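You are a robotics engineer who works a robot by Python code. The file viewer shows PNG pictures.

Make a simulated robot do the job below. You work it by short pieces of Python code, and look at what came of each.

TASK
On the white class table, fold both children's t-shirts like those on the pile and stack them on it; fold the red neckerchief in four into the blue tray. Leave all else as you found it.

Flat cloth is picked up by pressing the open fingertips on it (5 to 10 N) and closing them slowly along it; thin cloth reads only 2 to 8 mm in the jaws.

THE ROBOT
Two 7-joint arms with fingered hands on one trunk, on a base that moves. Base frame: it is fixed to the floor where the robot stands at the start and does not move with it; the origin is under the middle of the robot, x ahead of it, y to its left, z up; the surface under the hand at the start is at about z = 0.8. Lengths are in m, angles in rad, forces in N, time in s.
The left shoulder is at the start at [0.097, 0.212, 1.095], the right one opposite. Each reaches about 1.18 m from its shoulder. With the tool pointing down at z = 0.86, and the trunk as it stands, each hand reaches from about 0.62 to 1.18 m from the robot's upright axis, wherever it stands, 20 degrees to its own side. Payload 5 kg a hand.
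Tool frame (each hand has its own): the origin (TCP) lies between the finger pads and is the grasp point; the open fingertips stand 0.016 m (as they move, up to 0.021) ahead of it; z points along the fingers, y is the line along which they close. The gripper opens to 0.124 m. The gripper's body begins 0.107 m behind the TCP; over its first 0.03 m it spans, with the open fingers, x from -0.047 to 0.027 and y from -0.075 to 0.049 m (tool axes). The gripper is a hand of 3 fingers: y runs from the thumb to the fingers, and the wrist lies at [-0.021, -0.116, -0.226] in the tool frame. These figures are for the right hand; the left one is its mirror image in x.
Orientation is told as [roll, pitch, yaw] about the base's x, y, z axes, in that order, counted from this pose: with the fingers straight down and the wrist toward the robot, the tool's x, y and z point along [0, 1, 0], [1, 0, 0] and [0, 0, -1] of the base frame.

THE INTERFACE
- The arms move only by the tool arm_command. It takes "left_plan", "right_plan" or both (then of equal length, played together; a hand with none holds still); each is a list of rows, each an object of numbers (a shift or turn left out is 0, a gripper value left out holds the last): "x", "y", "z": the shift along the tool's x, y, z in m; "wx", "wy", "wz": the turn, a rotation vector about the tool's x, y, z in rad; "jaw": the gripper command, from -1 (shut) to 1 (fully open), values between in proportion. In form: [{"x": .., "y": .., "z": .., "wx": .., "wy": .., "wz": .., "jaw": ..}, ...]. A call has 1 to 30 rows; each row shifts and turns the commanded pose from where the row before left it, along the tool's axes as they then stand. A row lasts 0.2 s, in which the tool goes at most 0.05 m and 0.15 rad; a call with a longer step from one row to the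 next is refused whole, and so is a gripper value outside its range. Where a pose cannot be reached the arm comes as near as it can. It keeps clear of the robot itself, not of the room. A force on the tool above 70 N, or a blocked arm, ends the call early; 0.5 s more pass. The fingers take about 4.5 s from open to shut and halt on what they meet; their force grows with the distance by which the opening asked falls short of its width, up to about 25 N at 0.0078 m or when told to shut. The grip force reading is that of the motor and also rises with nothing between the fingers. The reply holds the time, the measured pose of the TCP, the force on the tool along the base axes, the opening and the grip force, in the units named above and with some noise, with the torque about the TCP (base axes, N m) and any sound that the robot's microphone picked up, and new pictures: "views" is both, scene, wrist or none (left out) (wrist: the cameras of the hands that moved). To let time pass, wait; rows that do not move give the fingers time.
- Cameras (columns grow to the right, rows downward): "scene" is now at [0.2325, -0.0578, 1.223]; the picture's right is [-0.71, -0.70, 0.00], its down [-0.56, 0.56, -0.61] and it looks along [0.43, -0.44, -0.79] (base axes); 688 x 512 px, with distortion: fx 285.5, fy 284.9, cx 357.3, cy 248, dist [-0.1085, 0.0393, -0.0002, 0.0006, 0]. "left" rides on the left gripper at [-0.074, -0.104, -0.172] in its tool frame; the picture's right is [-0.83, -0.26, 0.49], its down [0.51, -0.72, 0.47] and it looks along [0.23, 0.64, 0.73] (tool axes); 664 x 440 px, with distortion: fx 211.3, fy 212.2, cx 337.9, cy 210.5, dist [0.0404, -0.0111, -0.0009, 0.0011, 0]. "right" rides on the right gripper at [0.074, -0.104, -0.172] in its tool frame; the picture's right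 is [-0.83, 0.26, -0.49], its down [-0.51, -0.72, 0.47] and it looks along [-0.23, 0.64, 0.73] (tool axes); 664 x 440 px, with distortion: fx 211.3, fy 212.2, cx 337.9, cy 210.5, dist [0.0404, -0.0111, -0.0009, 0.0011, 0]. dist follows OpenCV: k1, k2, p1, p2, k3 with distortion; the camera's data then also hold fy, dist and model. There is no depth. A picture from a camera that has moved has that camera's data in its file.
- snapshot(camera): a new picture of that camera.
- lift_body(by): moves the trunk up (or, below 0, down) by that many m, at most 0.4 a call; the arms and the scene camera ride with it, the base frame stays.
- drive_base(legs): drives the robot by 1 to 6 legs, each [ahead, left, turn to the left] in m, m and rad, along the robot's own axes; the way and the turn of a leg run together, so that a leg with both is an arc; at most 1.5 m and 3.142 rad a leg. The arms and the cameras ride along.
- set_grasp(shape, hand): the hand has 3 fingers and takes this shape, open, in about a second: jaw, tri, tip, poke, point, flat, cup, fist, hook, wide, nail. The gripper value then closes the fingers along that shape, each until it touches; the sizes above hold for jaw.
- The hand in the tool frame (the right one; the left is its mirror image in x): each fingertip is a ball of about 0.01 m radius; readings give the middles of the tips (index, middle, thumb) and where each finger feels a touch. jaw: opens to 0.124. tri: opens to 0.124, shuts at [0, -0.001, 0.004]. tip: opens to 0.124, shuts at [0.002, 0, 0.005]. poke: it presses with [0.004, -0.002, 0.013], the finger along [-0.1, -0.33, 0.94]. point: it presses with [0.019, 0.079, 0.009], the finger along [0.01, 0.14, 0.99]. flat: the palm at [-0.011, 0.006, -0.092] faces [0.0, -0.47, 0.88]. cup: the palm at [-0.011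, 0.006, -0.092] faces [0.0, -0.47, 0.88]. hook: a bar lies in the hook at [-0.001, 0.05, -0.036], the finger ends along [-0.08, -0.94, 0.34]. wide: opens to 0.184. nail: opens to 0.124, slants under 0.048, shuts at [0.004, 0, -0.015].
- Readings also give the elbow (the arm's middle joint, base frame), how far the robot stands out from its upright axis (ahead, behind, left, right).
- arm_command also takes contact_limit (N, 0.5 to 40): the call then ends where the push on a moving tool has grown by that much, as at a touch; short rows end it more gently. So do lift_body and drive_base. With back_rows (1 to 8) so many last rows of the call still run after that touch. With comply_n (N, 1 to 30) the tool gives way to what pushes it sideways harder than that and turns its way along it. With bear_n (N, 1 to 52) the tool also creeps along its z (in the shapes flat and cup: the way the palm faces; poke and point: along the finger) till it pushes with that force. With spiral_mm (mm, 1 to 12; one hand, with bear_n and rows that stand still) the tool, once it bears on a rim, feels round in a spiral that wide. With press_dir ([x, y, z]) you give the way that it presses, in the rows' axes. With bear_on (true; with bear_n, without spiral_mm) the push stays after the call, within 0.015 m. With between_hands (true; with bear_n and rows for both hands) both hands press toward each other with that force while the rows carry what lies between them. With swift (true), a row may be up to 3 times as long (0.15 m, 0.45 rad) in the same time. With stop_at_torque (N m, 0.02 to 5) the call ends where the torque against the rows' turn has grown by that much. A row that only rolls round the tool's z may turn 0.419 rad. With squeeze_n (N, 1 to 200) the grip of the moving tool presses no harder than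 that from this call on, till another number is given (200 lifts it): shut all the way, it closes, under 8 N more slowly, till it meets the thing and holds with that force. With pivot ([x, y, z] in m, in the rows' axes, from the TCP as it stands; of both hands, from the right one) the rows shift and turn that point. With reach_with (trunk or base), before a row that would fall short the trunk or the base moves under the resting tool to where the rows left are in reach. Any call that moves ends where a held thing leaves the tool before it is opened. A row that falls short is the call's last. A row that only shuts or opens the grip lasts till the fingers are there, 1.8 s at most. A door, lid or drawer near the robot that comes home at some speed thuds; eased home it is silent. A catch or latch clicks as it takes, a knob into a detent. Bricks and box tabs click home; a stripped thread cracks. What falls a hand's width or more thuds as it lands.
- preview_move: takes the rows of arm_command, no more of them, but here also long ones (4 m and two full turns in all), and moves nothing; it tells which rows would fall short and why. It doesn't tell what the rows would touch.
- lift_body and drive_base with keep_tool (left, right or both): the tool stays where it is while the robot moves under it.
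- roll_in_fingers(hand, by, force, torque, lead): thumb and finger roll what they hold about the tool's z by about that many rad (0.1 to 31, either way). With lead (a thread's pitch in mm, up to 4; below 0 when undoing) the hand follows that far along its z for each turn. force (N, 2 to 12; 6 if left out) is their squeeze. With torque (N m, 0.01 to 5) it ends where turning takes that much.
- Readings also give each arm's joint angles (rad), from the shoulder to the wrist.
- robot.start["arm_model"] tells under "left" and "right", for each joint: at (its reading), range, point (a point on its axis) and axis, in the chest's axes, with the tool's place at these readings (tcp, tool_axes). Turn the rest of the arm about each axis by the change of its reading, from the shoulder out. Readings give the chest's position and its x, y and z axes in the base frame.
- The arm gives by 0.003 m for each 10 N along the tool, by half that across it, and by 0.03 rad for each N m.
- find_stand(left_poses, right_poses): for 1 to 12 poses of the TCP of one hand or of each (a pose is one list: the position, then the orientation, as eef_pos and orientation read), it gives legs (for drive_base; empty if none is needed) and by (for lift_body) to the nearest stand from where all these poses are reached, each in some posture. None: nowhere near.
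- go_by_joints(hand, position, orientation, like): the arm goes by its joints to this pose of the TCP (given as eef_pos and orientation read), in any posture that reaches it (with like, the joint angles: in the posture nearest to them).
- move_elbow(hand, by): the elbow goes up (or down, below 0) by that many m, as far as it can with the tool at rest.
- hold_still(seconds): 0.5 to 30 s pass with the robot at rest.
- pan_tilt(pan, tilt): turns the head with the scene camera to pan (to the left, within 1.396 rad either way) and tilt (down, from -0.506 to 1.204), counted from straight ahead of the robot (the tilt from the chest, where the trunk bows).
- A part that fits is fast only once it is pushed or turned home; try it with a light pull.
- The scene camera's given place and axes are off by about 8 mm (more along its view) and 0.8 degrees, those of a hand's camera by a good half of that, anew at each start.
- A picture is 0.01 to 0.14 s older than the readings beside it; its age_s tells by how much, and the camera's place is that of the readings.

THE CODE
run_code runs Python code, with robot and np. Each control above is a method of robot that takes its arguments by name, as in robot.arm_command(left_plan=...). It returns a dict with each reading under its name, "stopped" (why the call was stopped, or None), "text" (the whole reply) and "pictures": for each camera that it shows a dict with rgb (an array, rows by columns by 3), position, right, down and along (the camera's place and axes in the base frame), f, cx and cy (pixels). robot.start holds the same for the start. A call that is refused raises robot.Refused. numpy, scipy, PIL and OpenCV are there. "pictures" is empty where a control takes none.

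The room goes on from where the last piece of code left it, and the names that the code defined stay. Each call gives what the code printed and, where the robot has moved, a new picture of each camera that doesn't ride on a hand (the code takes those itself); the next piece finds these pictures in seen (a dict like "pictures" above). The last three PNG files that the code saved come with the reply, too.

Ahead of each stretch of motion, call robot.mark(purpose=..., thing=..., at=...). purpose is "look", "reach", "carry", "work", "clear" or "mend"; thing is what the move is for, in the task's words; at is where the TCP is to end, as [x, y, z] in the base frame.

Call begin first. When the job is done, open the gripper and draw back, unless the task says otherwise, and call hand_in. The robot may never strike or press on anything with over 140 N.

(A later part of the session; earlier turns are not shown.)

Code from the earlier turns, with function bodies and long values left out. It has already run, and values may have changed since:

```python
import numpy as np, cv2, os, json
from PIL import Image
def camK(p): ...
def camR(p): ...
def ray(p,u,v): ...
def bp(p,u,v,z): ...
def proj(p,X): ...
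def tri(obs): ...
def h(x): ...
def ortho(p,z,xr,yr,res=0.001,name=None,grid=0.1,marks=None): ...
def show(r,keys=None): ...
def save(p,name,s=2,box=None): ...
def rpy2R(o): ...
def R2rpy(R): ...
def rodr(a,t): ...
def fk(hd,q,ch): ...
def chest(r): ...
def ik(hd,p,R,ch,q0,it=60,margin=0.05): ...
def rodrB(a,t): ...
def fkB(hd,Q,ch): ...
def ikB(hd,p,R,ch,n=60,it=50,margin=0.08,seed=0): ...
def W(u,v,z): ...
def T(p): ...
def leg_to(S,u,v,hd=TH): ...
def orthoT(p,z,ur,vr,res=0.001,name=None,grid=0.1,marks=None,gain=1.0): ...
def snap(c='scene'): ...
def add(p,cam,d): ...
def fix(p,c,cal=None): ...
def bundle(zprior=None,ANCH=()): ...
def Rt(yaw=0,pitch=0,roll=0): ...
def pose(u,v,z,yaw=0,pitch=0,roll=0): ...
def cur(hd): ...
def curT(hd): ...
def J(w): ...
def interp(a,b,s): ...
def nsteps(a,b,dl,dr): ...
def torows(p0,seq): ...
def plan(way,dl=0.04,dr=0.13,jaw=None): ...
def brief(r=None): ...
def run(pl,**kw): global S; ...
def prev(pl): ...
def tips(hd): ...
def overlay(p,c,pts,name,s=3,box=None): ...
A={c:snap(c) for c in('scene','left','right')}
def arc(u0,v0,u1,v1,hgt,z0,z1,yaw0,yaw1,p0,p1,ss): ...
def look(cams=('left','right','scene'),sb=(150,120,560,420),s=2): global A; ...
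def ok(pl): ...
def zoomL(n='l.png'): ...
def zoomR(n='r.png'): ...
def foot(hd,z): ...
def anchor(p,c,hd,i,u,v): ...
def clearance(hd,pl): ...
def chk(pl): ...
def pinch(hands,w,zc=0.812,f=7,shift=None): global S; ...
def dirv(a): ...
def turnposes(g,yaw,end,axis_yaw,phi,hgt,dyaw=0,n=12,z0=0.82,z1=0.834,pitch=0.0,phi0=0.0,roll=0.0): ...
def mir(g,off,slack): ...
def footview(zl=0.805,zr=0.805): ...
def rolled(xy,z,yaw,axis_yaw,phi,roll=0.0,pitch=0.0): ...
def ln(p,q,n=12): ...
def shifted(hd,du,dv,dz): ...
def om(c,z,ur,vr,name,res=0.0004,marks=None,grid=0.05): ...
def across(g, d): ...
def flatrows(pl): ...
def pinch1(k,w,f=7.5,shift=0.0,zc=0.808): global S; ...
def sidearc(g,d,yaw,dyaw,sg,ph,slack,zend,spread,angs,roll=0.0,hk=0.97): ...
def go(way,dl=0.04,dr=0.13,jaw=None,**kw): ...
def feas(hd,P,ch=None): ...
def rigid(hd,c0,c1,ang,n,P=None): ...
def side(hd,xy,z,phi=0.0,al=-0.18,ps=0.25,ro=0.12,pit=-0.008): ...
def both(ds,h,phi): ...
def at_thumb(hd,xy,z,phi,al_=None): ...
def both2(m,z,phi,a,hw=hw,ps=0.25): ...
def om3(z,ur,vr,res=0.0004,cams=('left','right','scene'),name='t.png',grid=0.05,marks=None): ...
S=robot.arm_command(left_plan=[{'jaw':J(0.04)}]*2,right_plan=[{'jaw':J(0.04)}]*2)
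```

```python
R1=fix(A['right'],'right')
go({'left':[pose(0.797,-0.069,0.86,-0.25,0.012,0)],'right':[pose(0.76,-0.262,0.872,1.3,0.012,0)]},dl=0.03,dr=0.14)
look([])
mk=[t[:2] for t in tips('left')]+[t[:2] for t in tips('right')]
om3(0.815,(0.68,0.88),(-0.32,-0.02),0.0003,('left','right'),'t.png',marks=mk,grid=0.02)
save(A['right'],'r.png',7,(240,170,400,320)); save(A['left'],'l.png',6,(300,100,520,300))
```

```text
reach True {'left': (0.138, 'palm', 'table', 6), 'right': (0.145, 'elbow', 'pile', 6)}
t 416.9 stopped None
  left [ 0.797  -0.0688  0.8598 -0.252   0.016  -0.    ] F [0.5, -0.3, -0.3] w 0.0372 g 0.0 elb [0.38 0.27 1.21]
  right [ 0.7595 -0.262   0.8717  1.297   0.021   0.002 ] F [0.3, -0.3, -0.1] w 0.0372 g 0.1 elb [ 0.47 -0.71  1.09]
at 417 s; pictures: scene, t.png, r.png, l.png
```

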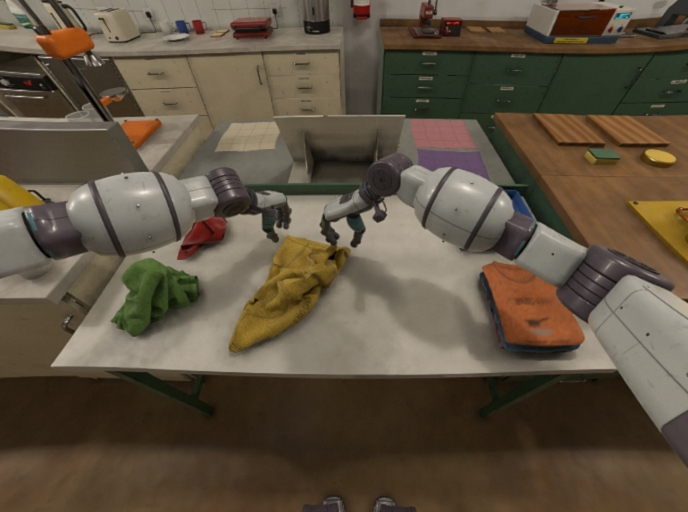

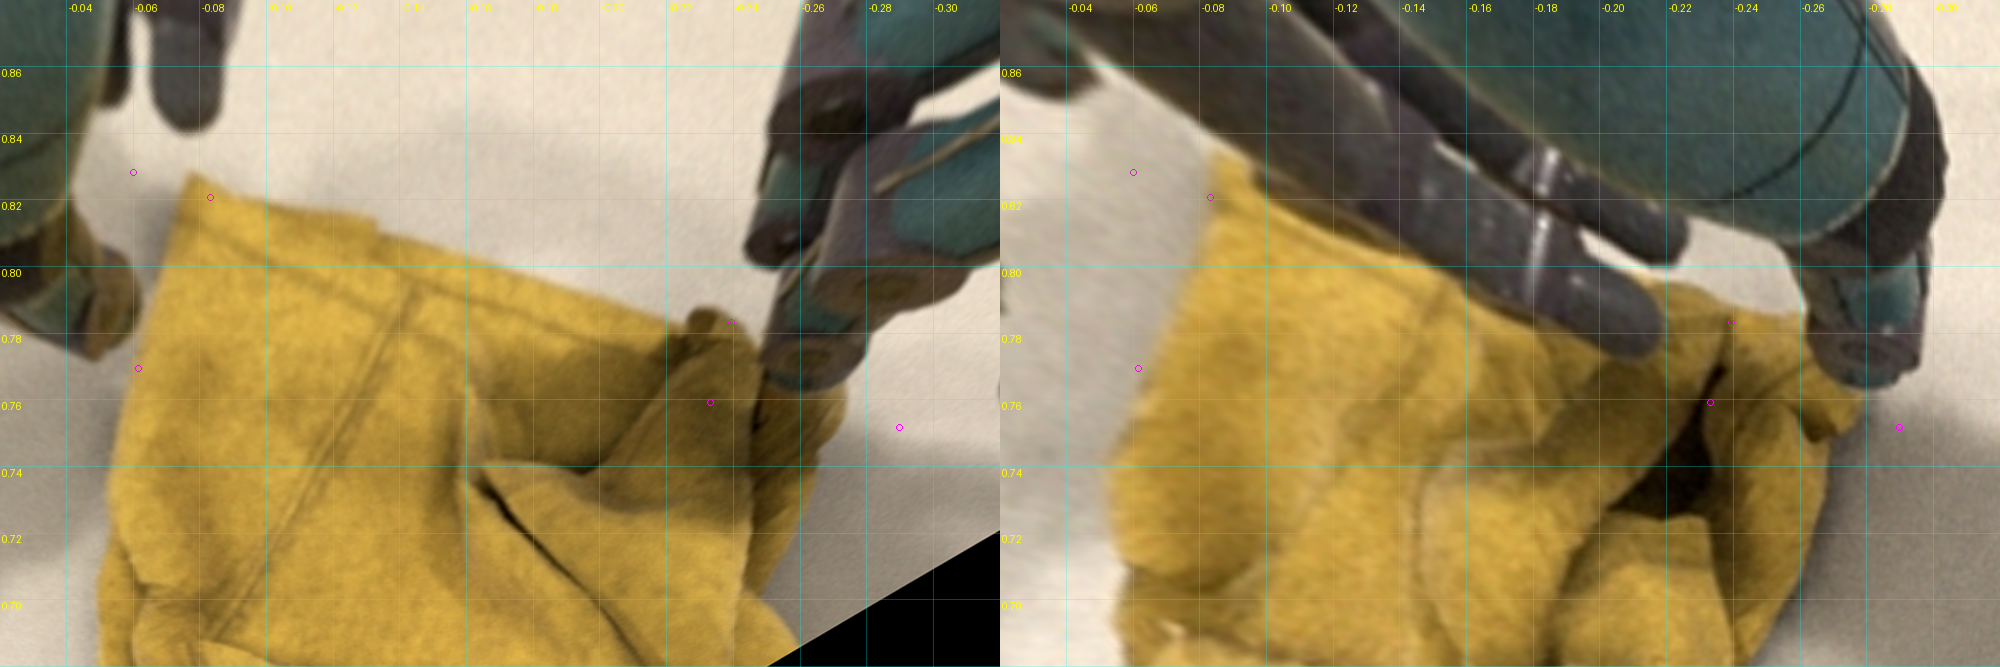

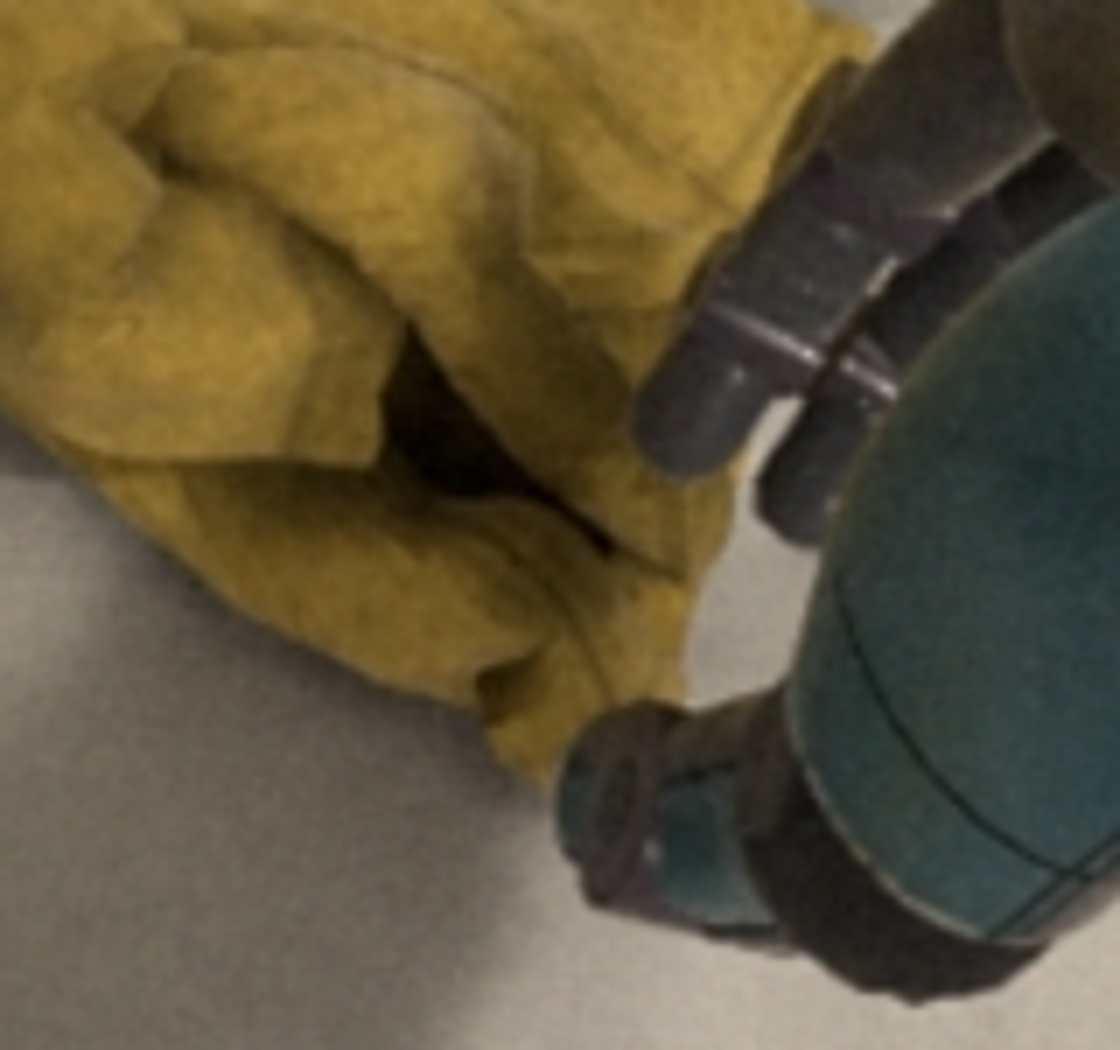

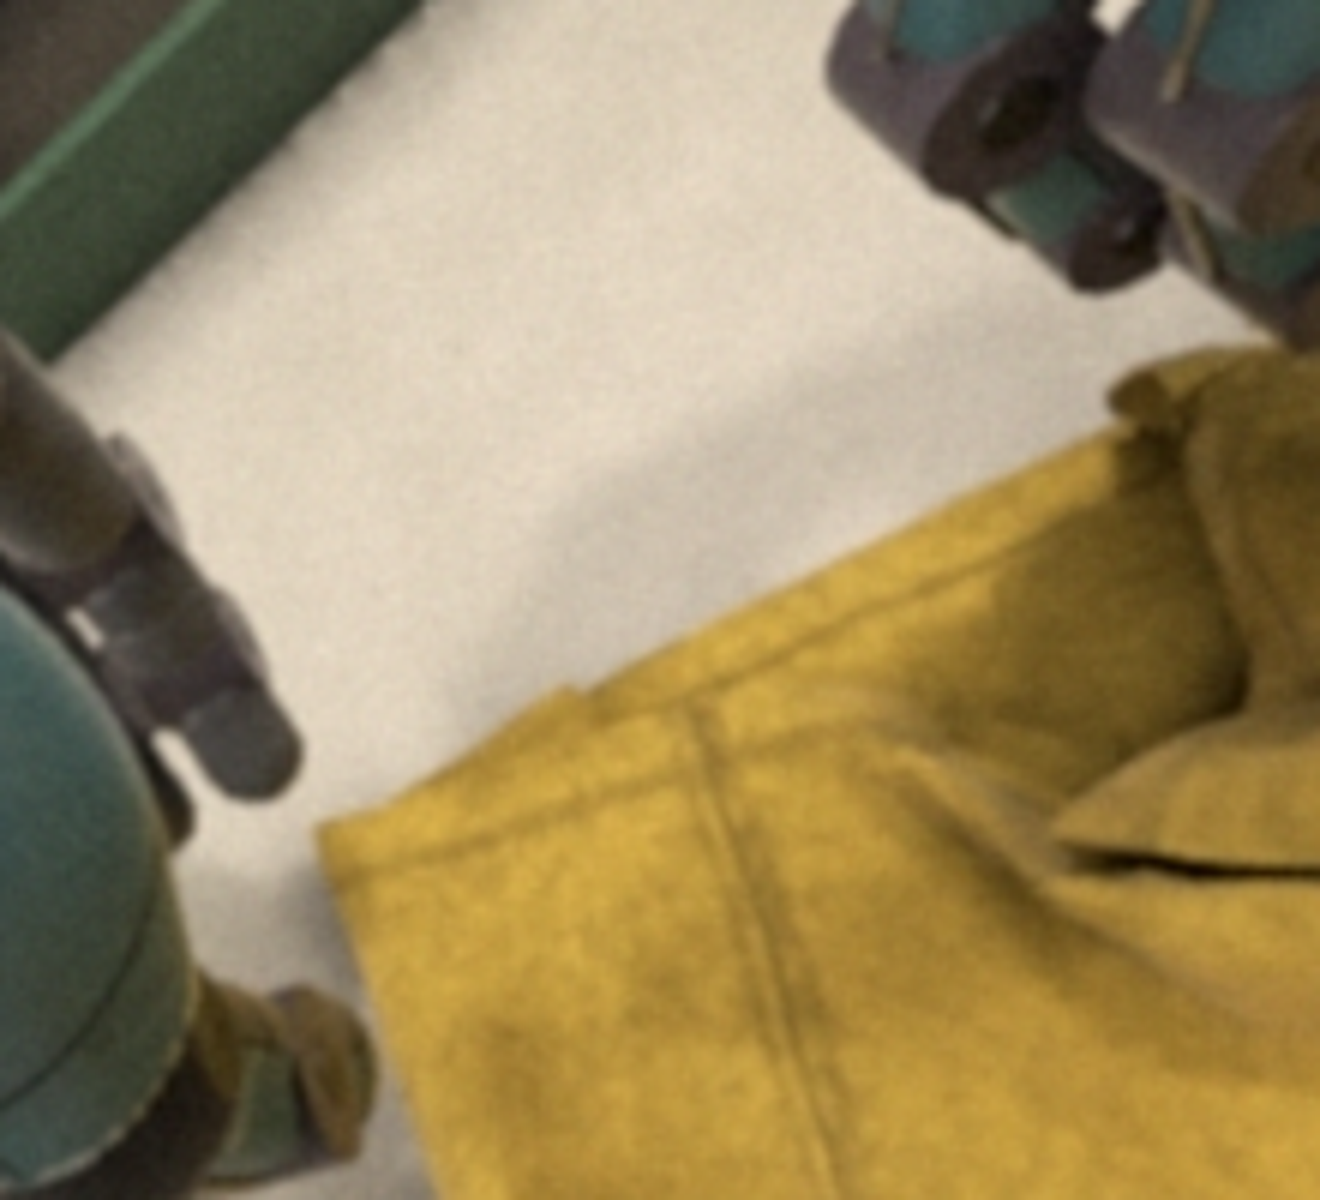

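```python
save(A['right'],'r.png',5,(90,60,330,270)); save(A['left'],'l.png',4,(380,60,664,360))
ims=[]
for p in (R1,fix(A['right'],'right'),fix(A['scene'],'scene')):
    orthoT(p,0.85,(0.52,0.76),(-0.28,-0.04),0.0004,'t.png',grid=0.02,gain=1.3); ims.append(np.array(Image.open('t.png').convert('RGB')))
Image.fromarray(np.hstack(ims)).save('t.png')
```

```text
at 417 s; pictures: r.png, l.png, t.png
```

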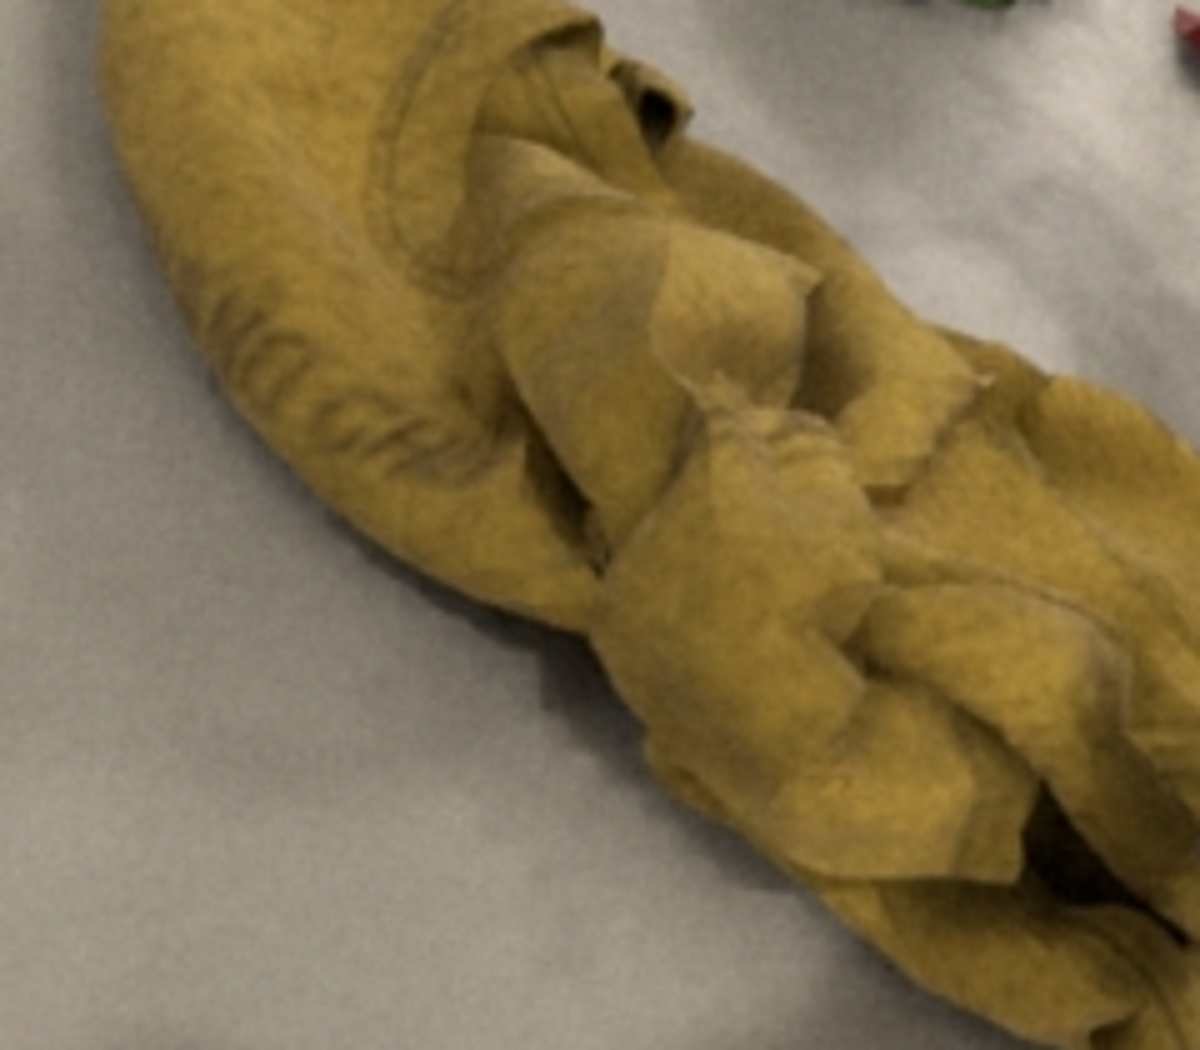

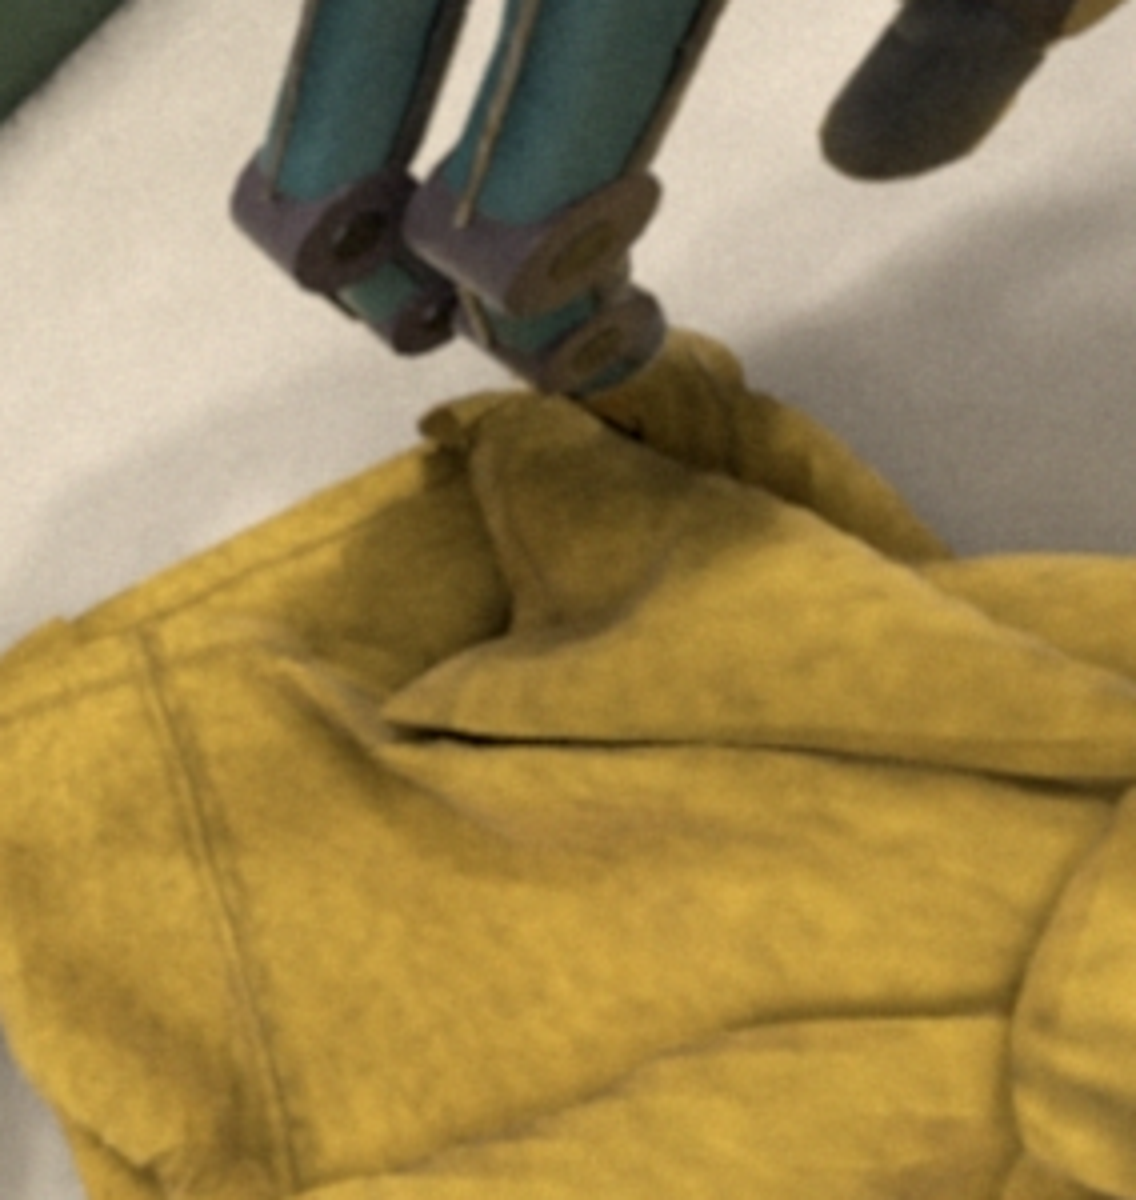

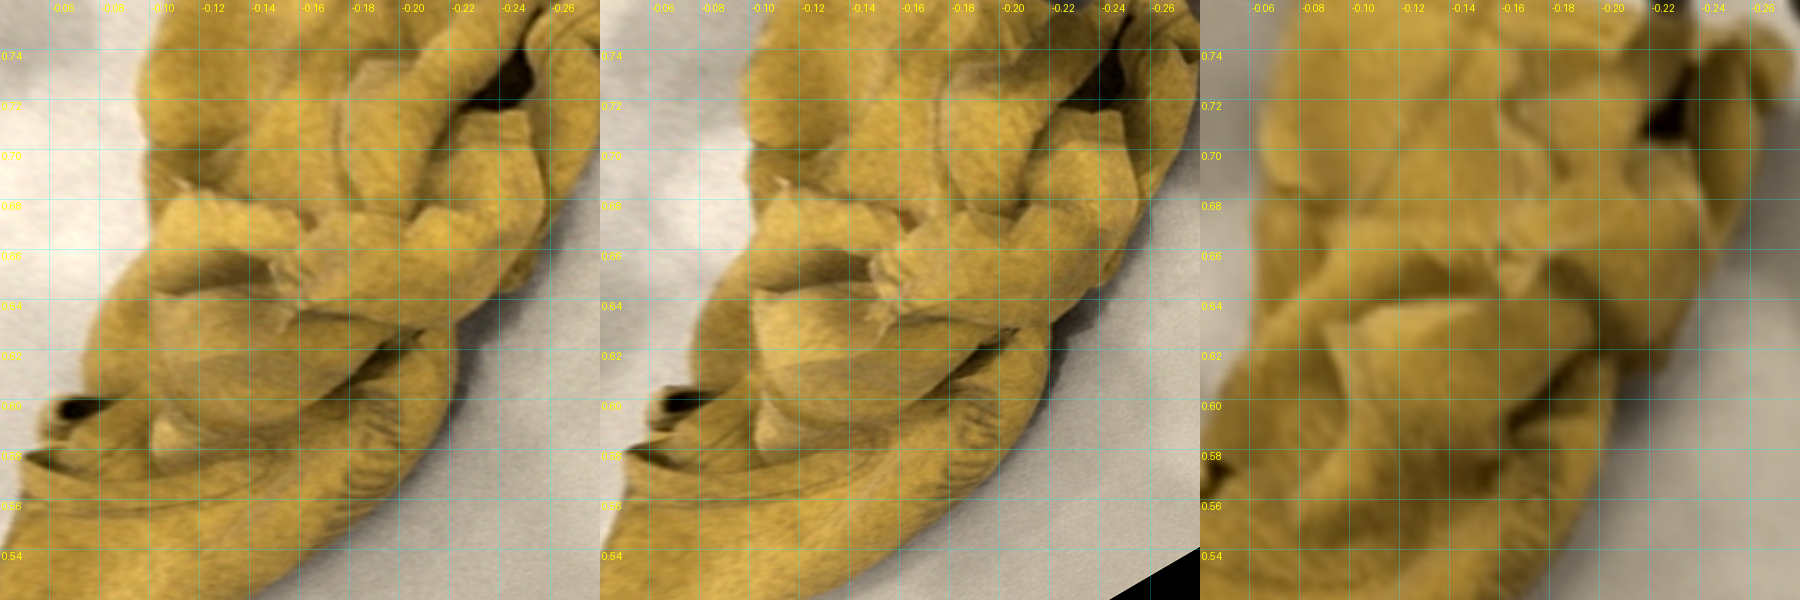

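```python
robot.mark(purpose='mend',thing='yellow t-shirt',at=[float(x) for x in W(0.641,-0.168,0.85)])
go({'left':[pose(0.66,-0.02,0.92,-0.7,0.05,0),pose(0.52,0.04,0.90,-1.1,0.05,0),pose(0.50,0.04,0.885,-1.1,0.03,0)],'right':[pose(0.70,-0.21,0.905,0.8,0.012,0),pose(0.641,-0.168,0.895,0.25,0.012,0),pose(0.641,-0.168,0.851,0.25,0.012,0)]},dl=[0.035,0.035,0.012],dr=0.14,jaw={'left':J(0.036),'right':J(0.032)})
S=robot.arm_command(right_plan=[{'jaw':-1}]*2); brief()
go({'right':[pose(0.64,-0.19,0.915,0.25,0.0,0)]},dl=0.016)
look(['right','left'])
om3(0.812,(0.42,0.64),(-0.12,0.10),0.0003,('left','scene'),'t.png',marks=[t[:2] for t in tips('left')],grid=0.02)
```

```text
reach True {'left': (0.15, 'palm', 'table', 0), 'right': (0.058, 'elbow', 'pile', 13)}
t 420.8 stopped None
  left [ 0.499   0.0393  0.8859 -1.096   0.033  -0.002 ] F [0.5, -0.1, -0.6] w 0.0372 g 0.1 elb [0.14 0.38 1.29]
  right [ 0.641  -0.1685  0.8516  0.251   0.01    0.004 ] F [0.3, -0.1, 0.9] w 0.03 g 0.2 elb [ 0.42 -0.64  0.99]
t 422.9 stopped None
  left [ 0.499   0.0393  0.8857 -1.096   0.033  -0.002 ] F [0.4, -0.2, -0.7] w 0.0372 g 0.0 elb [0.14 0.38 1.29]
  right [ 0.641  -0.1685  0.8515  0.251   0.01    0.004 ] F [0.4, 0.0, 0.6] w 0.0 g 24.8 elb [ 0.42 -0.64  0.99]
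reach True {'right': (0.057, 'elbow', 'pile', 0)}
t 424.6 stopped None
  left [ 0.4986  0.0393  0.8851 -1.096   0.035  -0.004 ] F [0.4, -0.3, -0.6] w 0.0372 g 0.0 elb [0.14 0.38 1.29]
  right [ 0.6397 -0.1904  0.9141  0.251   0.003   0.002 ] F [-0.1, -0.2, -0.7] w 0.0 g 25.4 elb [ 0.44 -0.65  1.01]
at 425 s; pictures: scene, l.png, r.png, t.png
```

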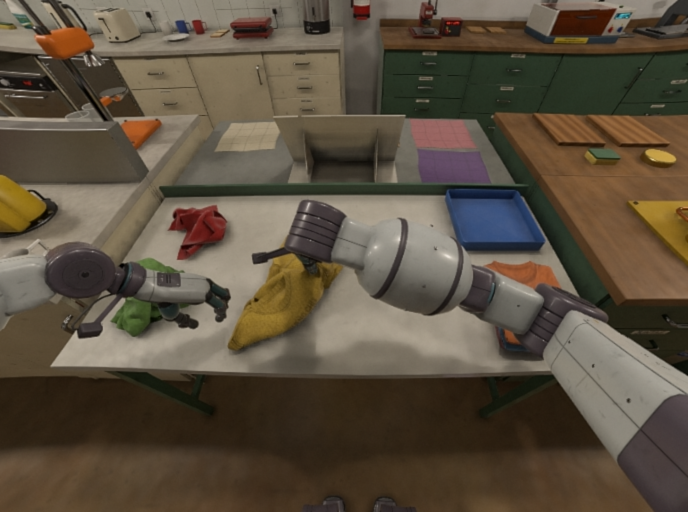

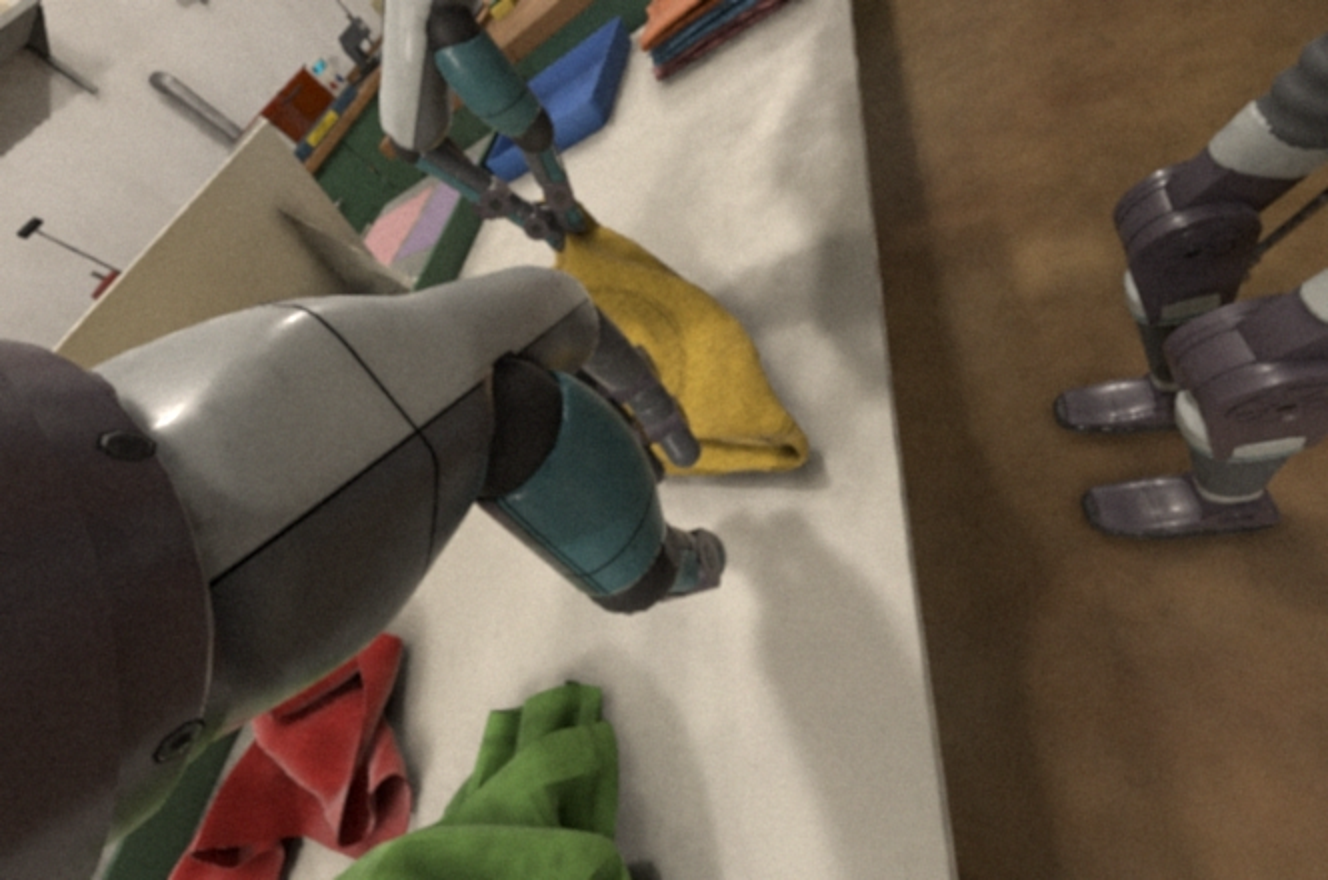

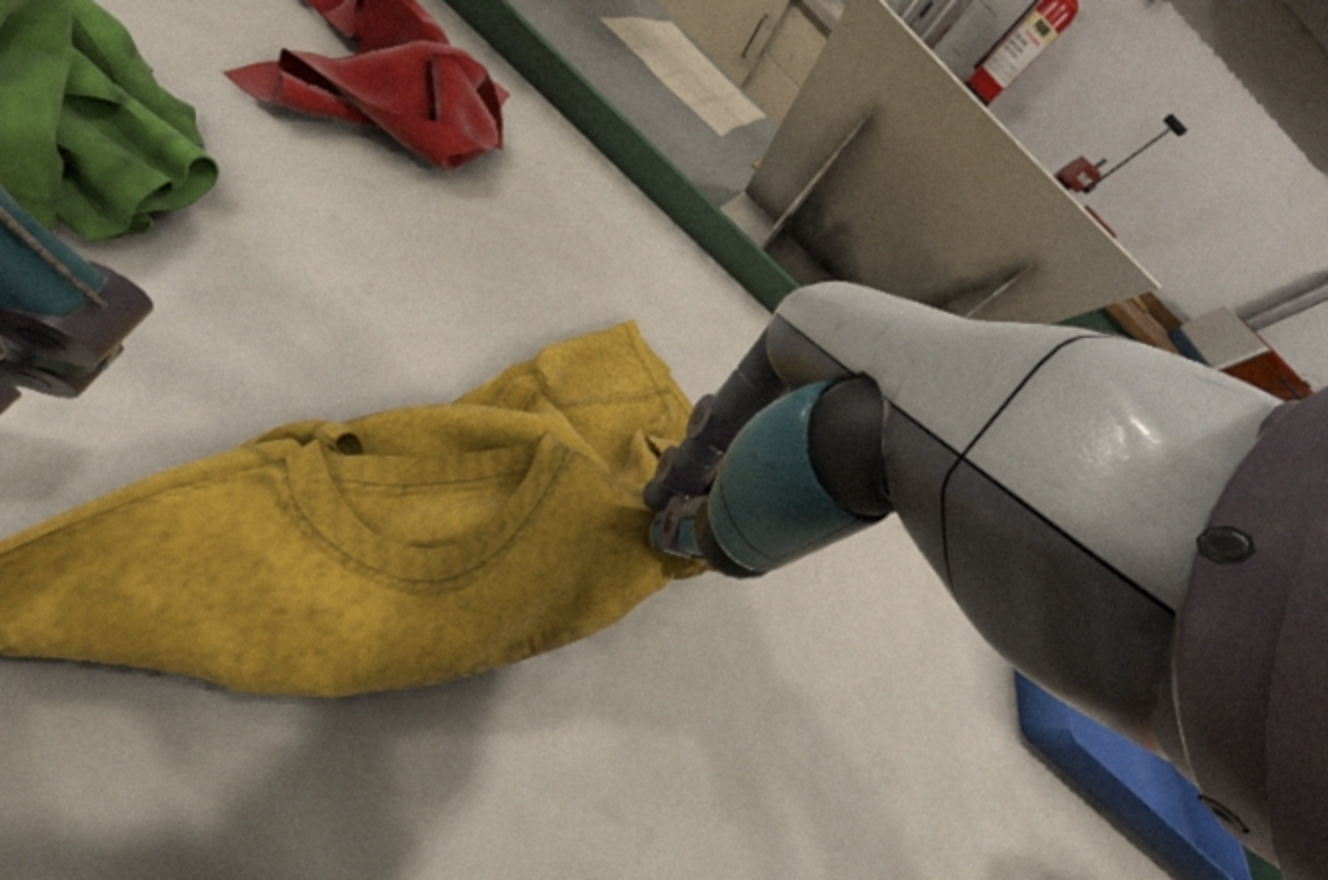

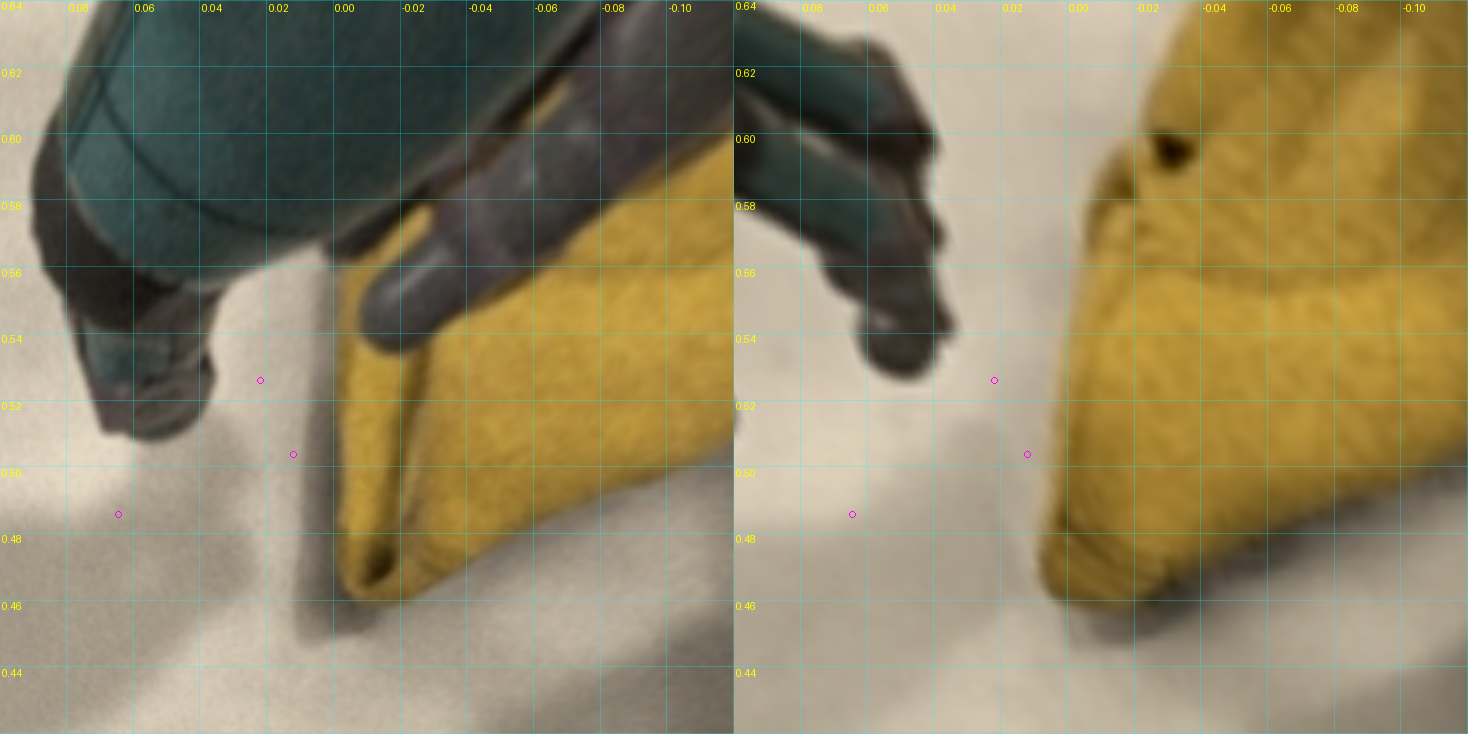

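```python
go({'right':[pose(0.60,-0.27,0.935,0.3,0,0),pose(0.575,-0.335,0.94,0.35,0,0)],'left':[pose(0.505,0.02,0.885,-0.8,0.02,0),pose(0.51,0.0,0.885,-0.5,0.012,0)]},dl=0.022)
look(['right','left'])
om3(0.82,(0.42,0.64),(-0.16,0.06),0.0003,('left','right','scene'),'t.png',marks=[t[:2] for t in tips('left')],grid=0.02)
```

```text
reach True {'right': (0.077, 'elbow', 'pile', 0), 'left': (0.163, 'palm', 'table', 3)}
t 427.3 stopped None
  left [ 5.108e-01  4.000e-04  8.855e-01 -5.060e-01  2.000e-03 -0.000e+00] F [0.5, 0.2, -0.4] w 0.0372 g 0.2 elb [0.15 0.38 1.29]
  right [ 0.5752 -0.3344  0.9406  0.354  -0.006  -0.001 ] F [0.3, -0.2, -0.5] w 0.0 g 25.4 elb [ 0.37 -0.81  1.05]
at 428 s; pictures: scene, l.png, r.png
```

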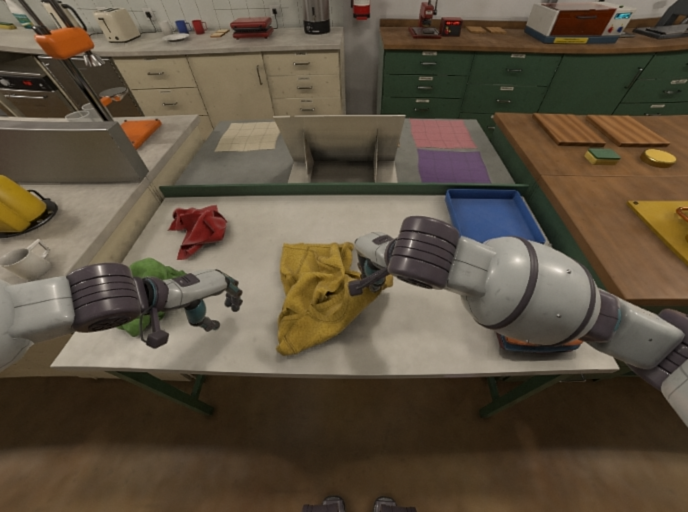

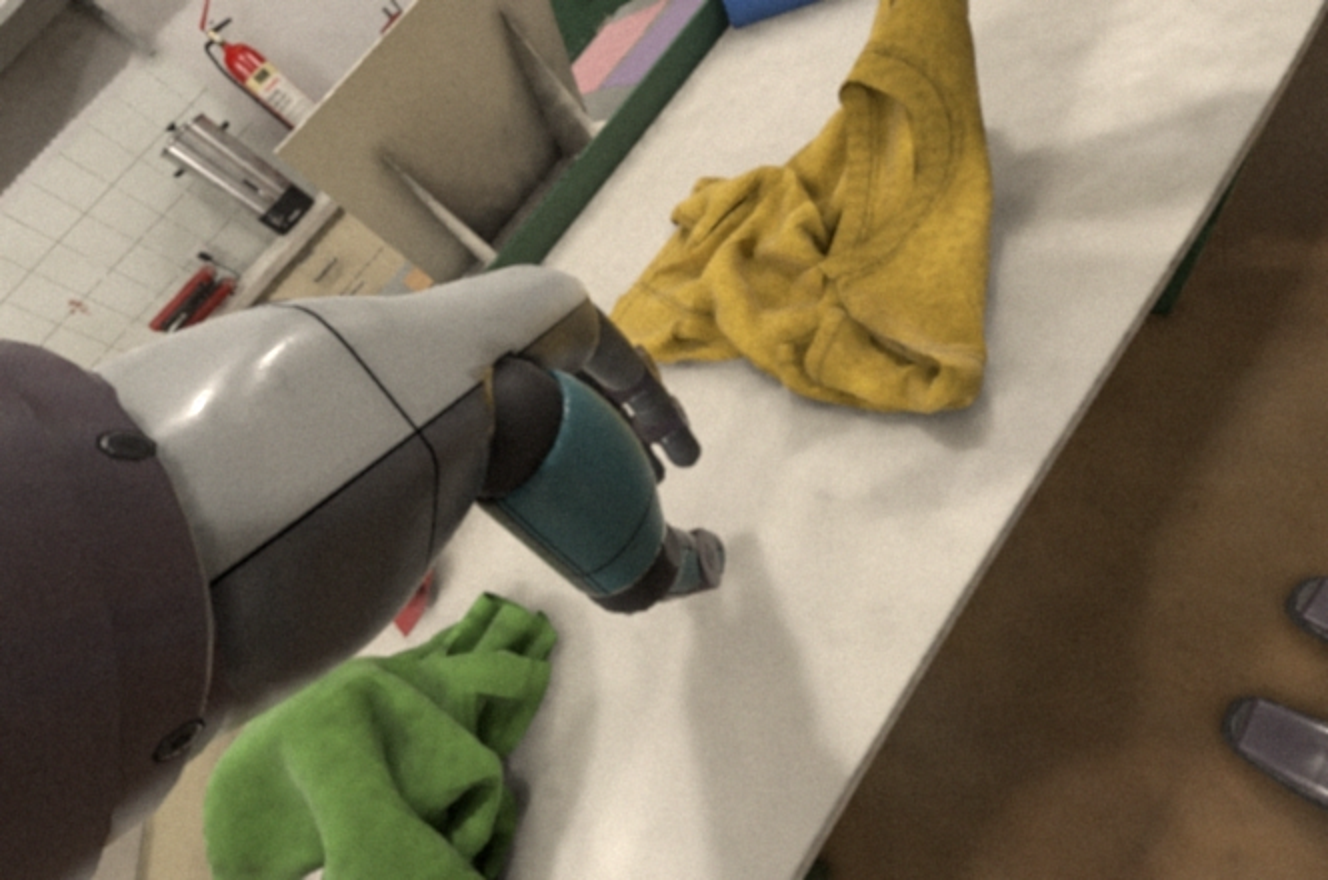

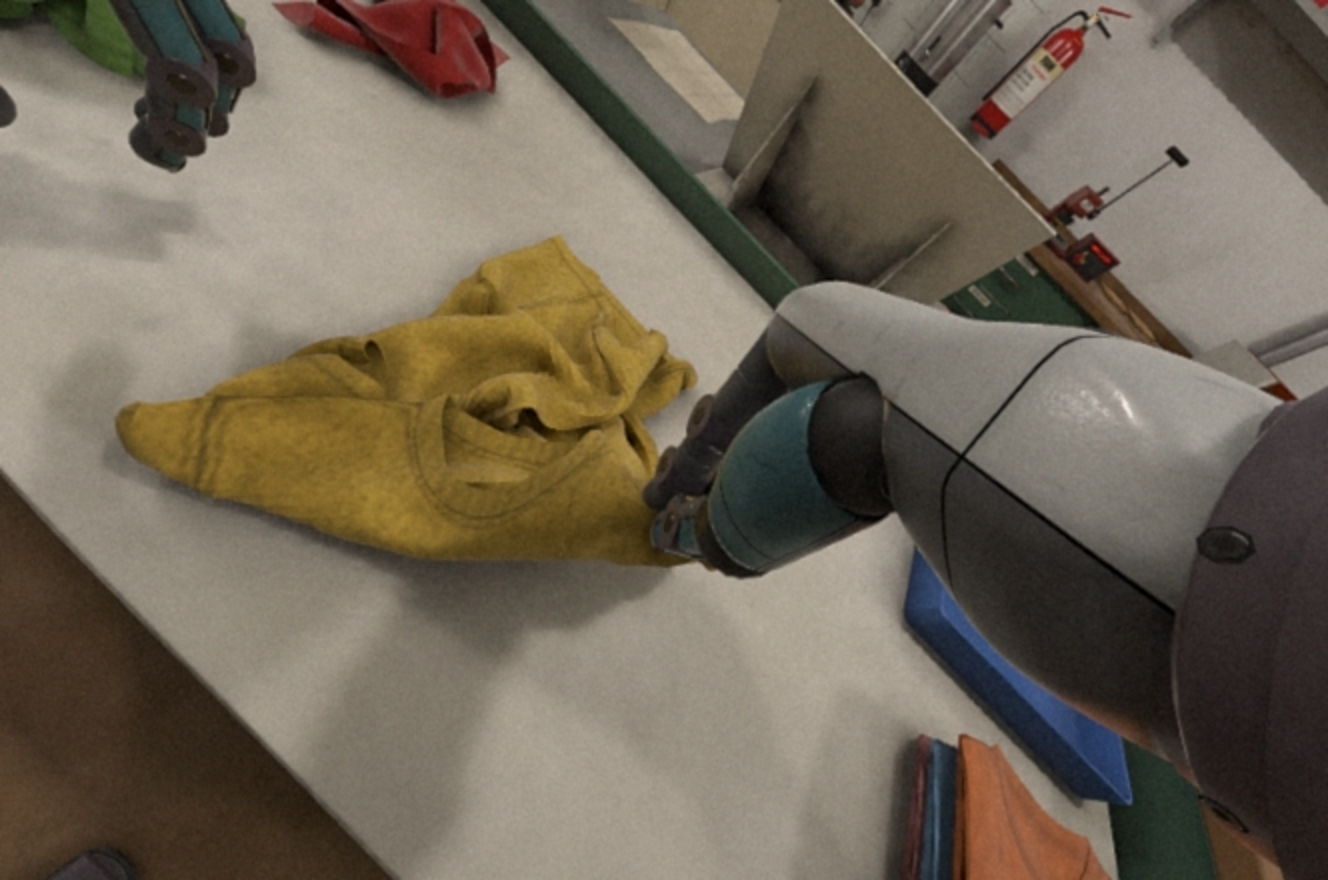

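```python
om3(0.82,(0.42,0.62),(-0.26,-0.06),0.0003,('left','right','scene'),'q.png',grid=0.02)
```

```text
at 428 s; pictures: none, as the robot has not moved
```

```python
im=Image.open('q.png'); print(im.size); im.save('map1.png')
```

```text
(2001, 667)
at 428 s; pictures: none, as the robot has not moved
```

```python
im.resize((1650,550)).save('map1.png')
```

```text
at 428 s; pictures: map1.png
```

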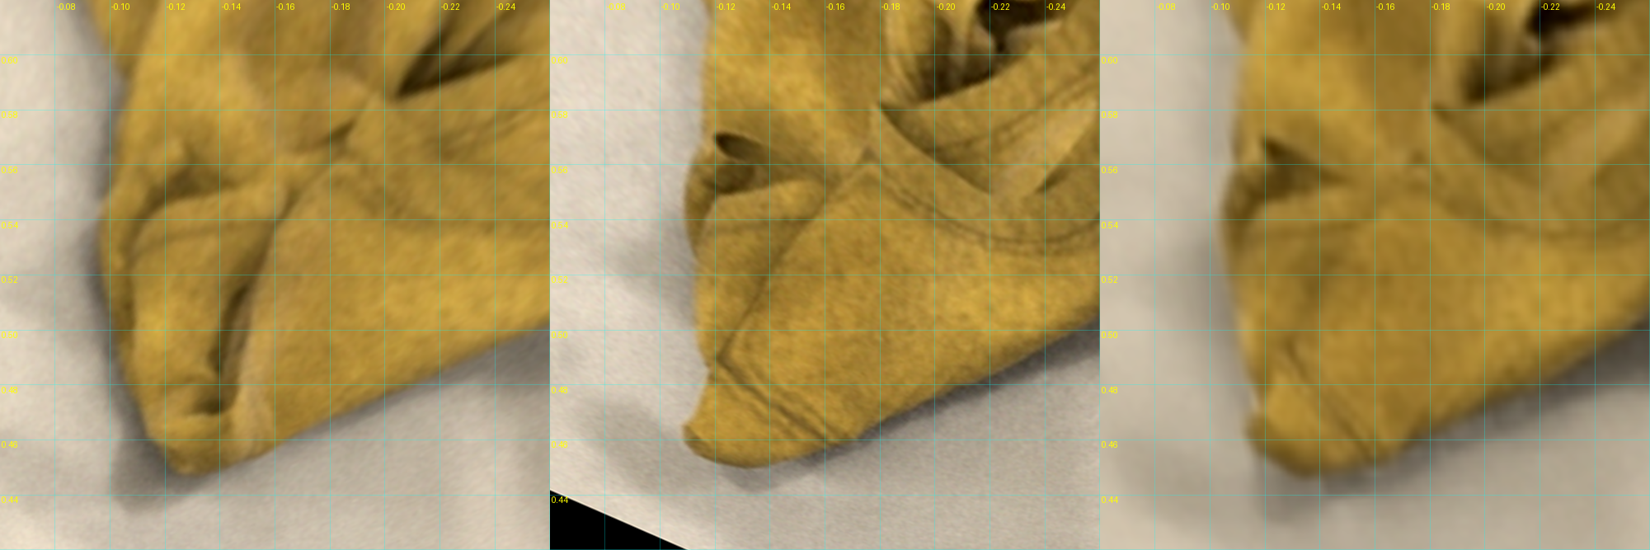

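```python
robot.mark(purpose='mend',thing='yellow t-shirt',at=[float(x) for x in W(0.485,-0.141,0.828)])
go({'left':[pose(0.49,-0.11,0.885,-0.7,0.012,0),pose(0.485,-0.141,0.868,-0.8,0.012,0),pose(0.485,-0.141,0.827,-0.8,0.012,0)]},dl=[0.035,0.02,0.012],jaw={'left':J(0.04)})
S=robot.arm_command(left_plan=[{'jaw':-1}]*2); brief()
go({'left':[pose(0.49,-0.135,0.87,-0.9,0,0),pose(0.58,-0.10,1.0,-1.4,0,0.1)],'right':[pose(0.58,-0.34,0.955,0.35,0,0),pose(0.60,-0.385,1.0,0.3,0,0)]},dl=[0.014,0.028])
look(['right','left'])
save(A['scene'],'a.png',4,(200,150,470,350))
```

```text
reach True {'left': (0.105, 'palm', 'table', 9)}
t 430.6 stopped None
  left [ 0.4845 -0.1411  0.8277 -0.798   0.01   -0.005 ] F [0.4, -0.3, 0.1] w 0.0403 g 0.1 elb [0.27 0.34 1.22]
  right [ 0.5753 -0.3344  0.9406  0.352  -0.005  -0.002 ] F [0.4, -0.1, 0.0] w 0.0 g 24.5 elb [ 0.37 -0.81  1.05]
t 433.4 stopped None
  left [ 0.4846 -0.1411  0.8279 -0.798   0.01   -0.005 ] F [0.4, -0.4, 0.1] w 0.0 g 25.2 elb [0.27 0.34 1.22]
  right [ 0.5752 -0.3344  0.9405  0.352  -0.005  -0.002 ] F [0.5, -0.2, -0.1] w 0.0 g 25.0 elb [ 0.37 -0.81  1.05]
reach True {'left': (0.117, 'palm', 'table', 0), 'right': (0.127, 'elbow', 'pile', 0)}
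t 436.2 stopped None
  left [ 0.5801 -0.103   0.9999 -1.402  -0.003   0.098 ] F [-1.5, -4.6, -0.5] w 0.0 g 24.9 elb [0.28 0.34 1.3 ]
  right [ 0.6001 -0.3843  1.0003  0.298  -0.002   0.003 ] F [1.5, 4.3, 0.1] w 0.0 g 25.6 elb [ 0.37 -0.84  1.09]
at 437 s; pictures: scene, l.png, r.png, a.png
```

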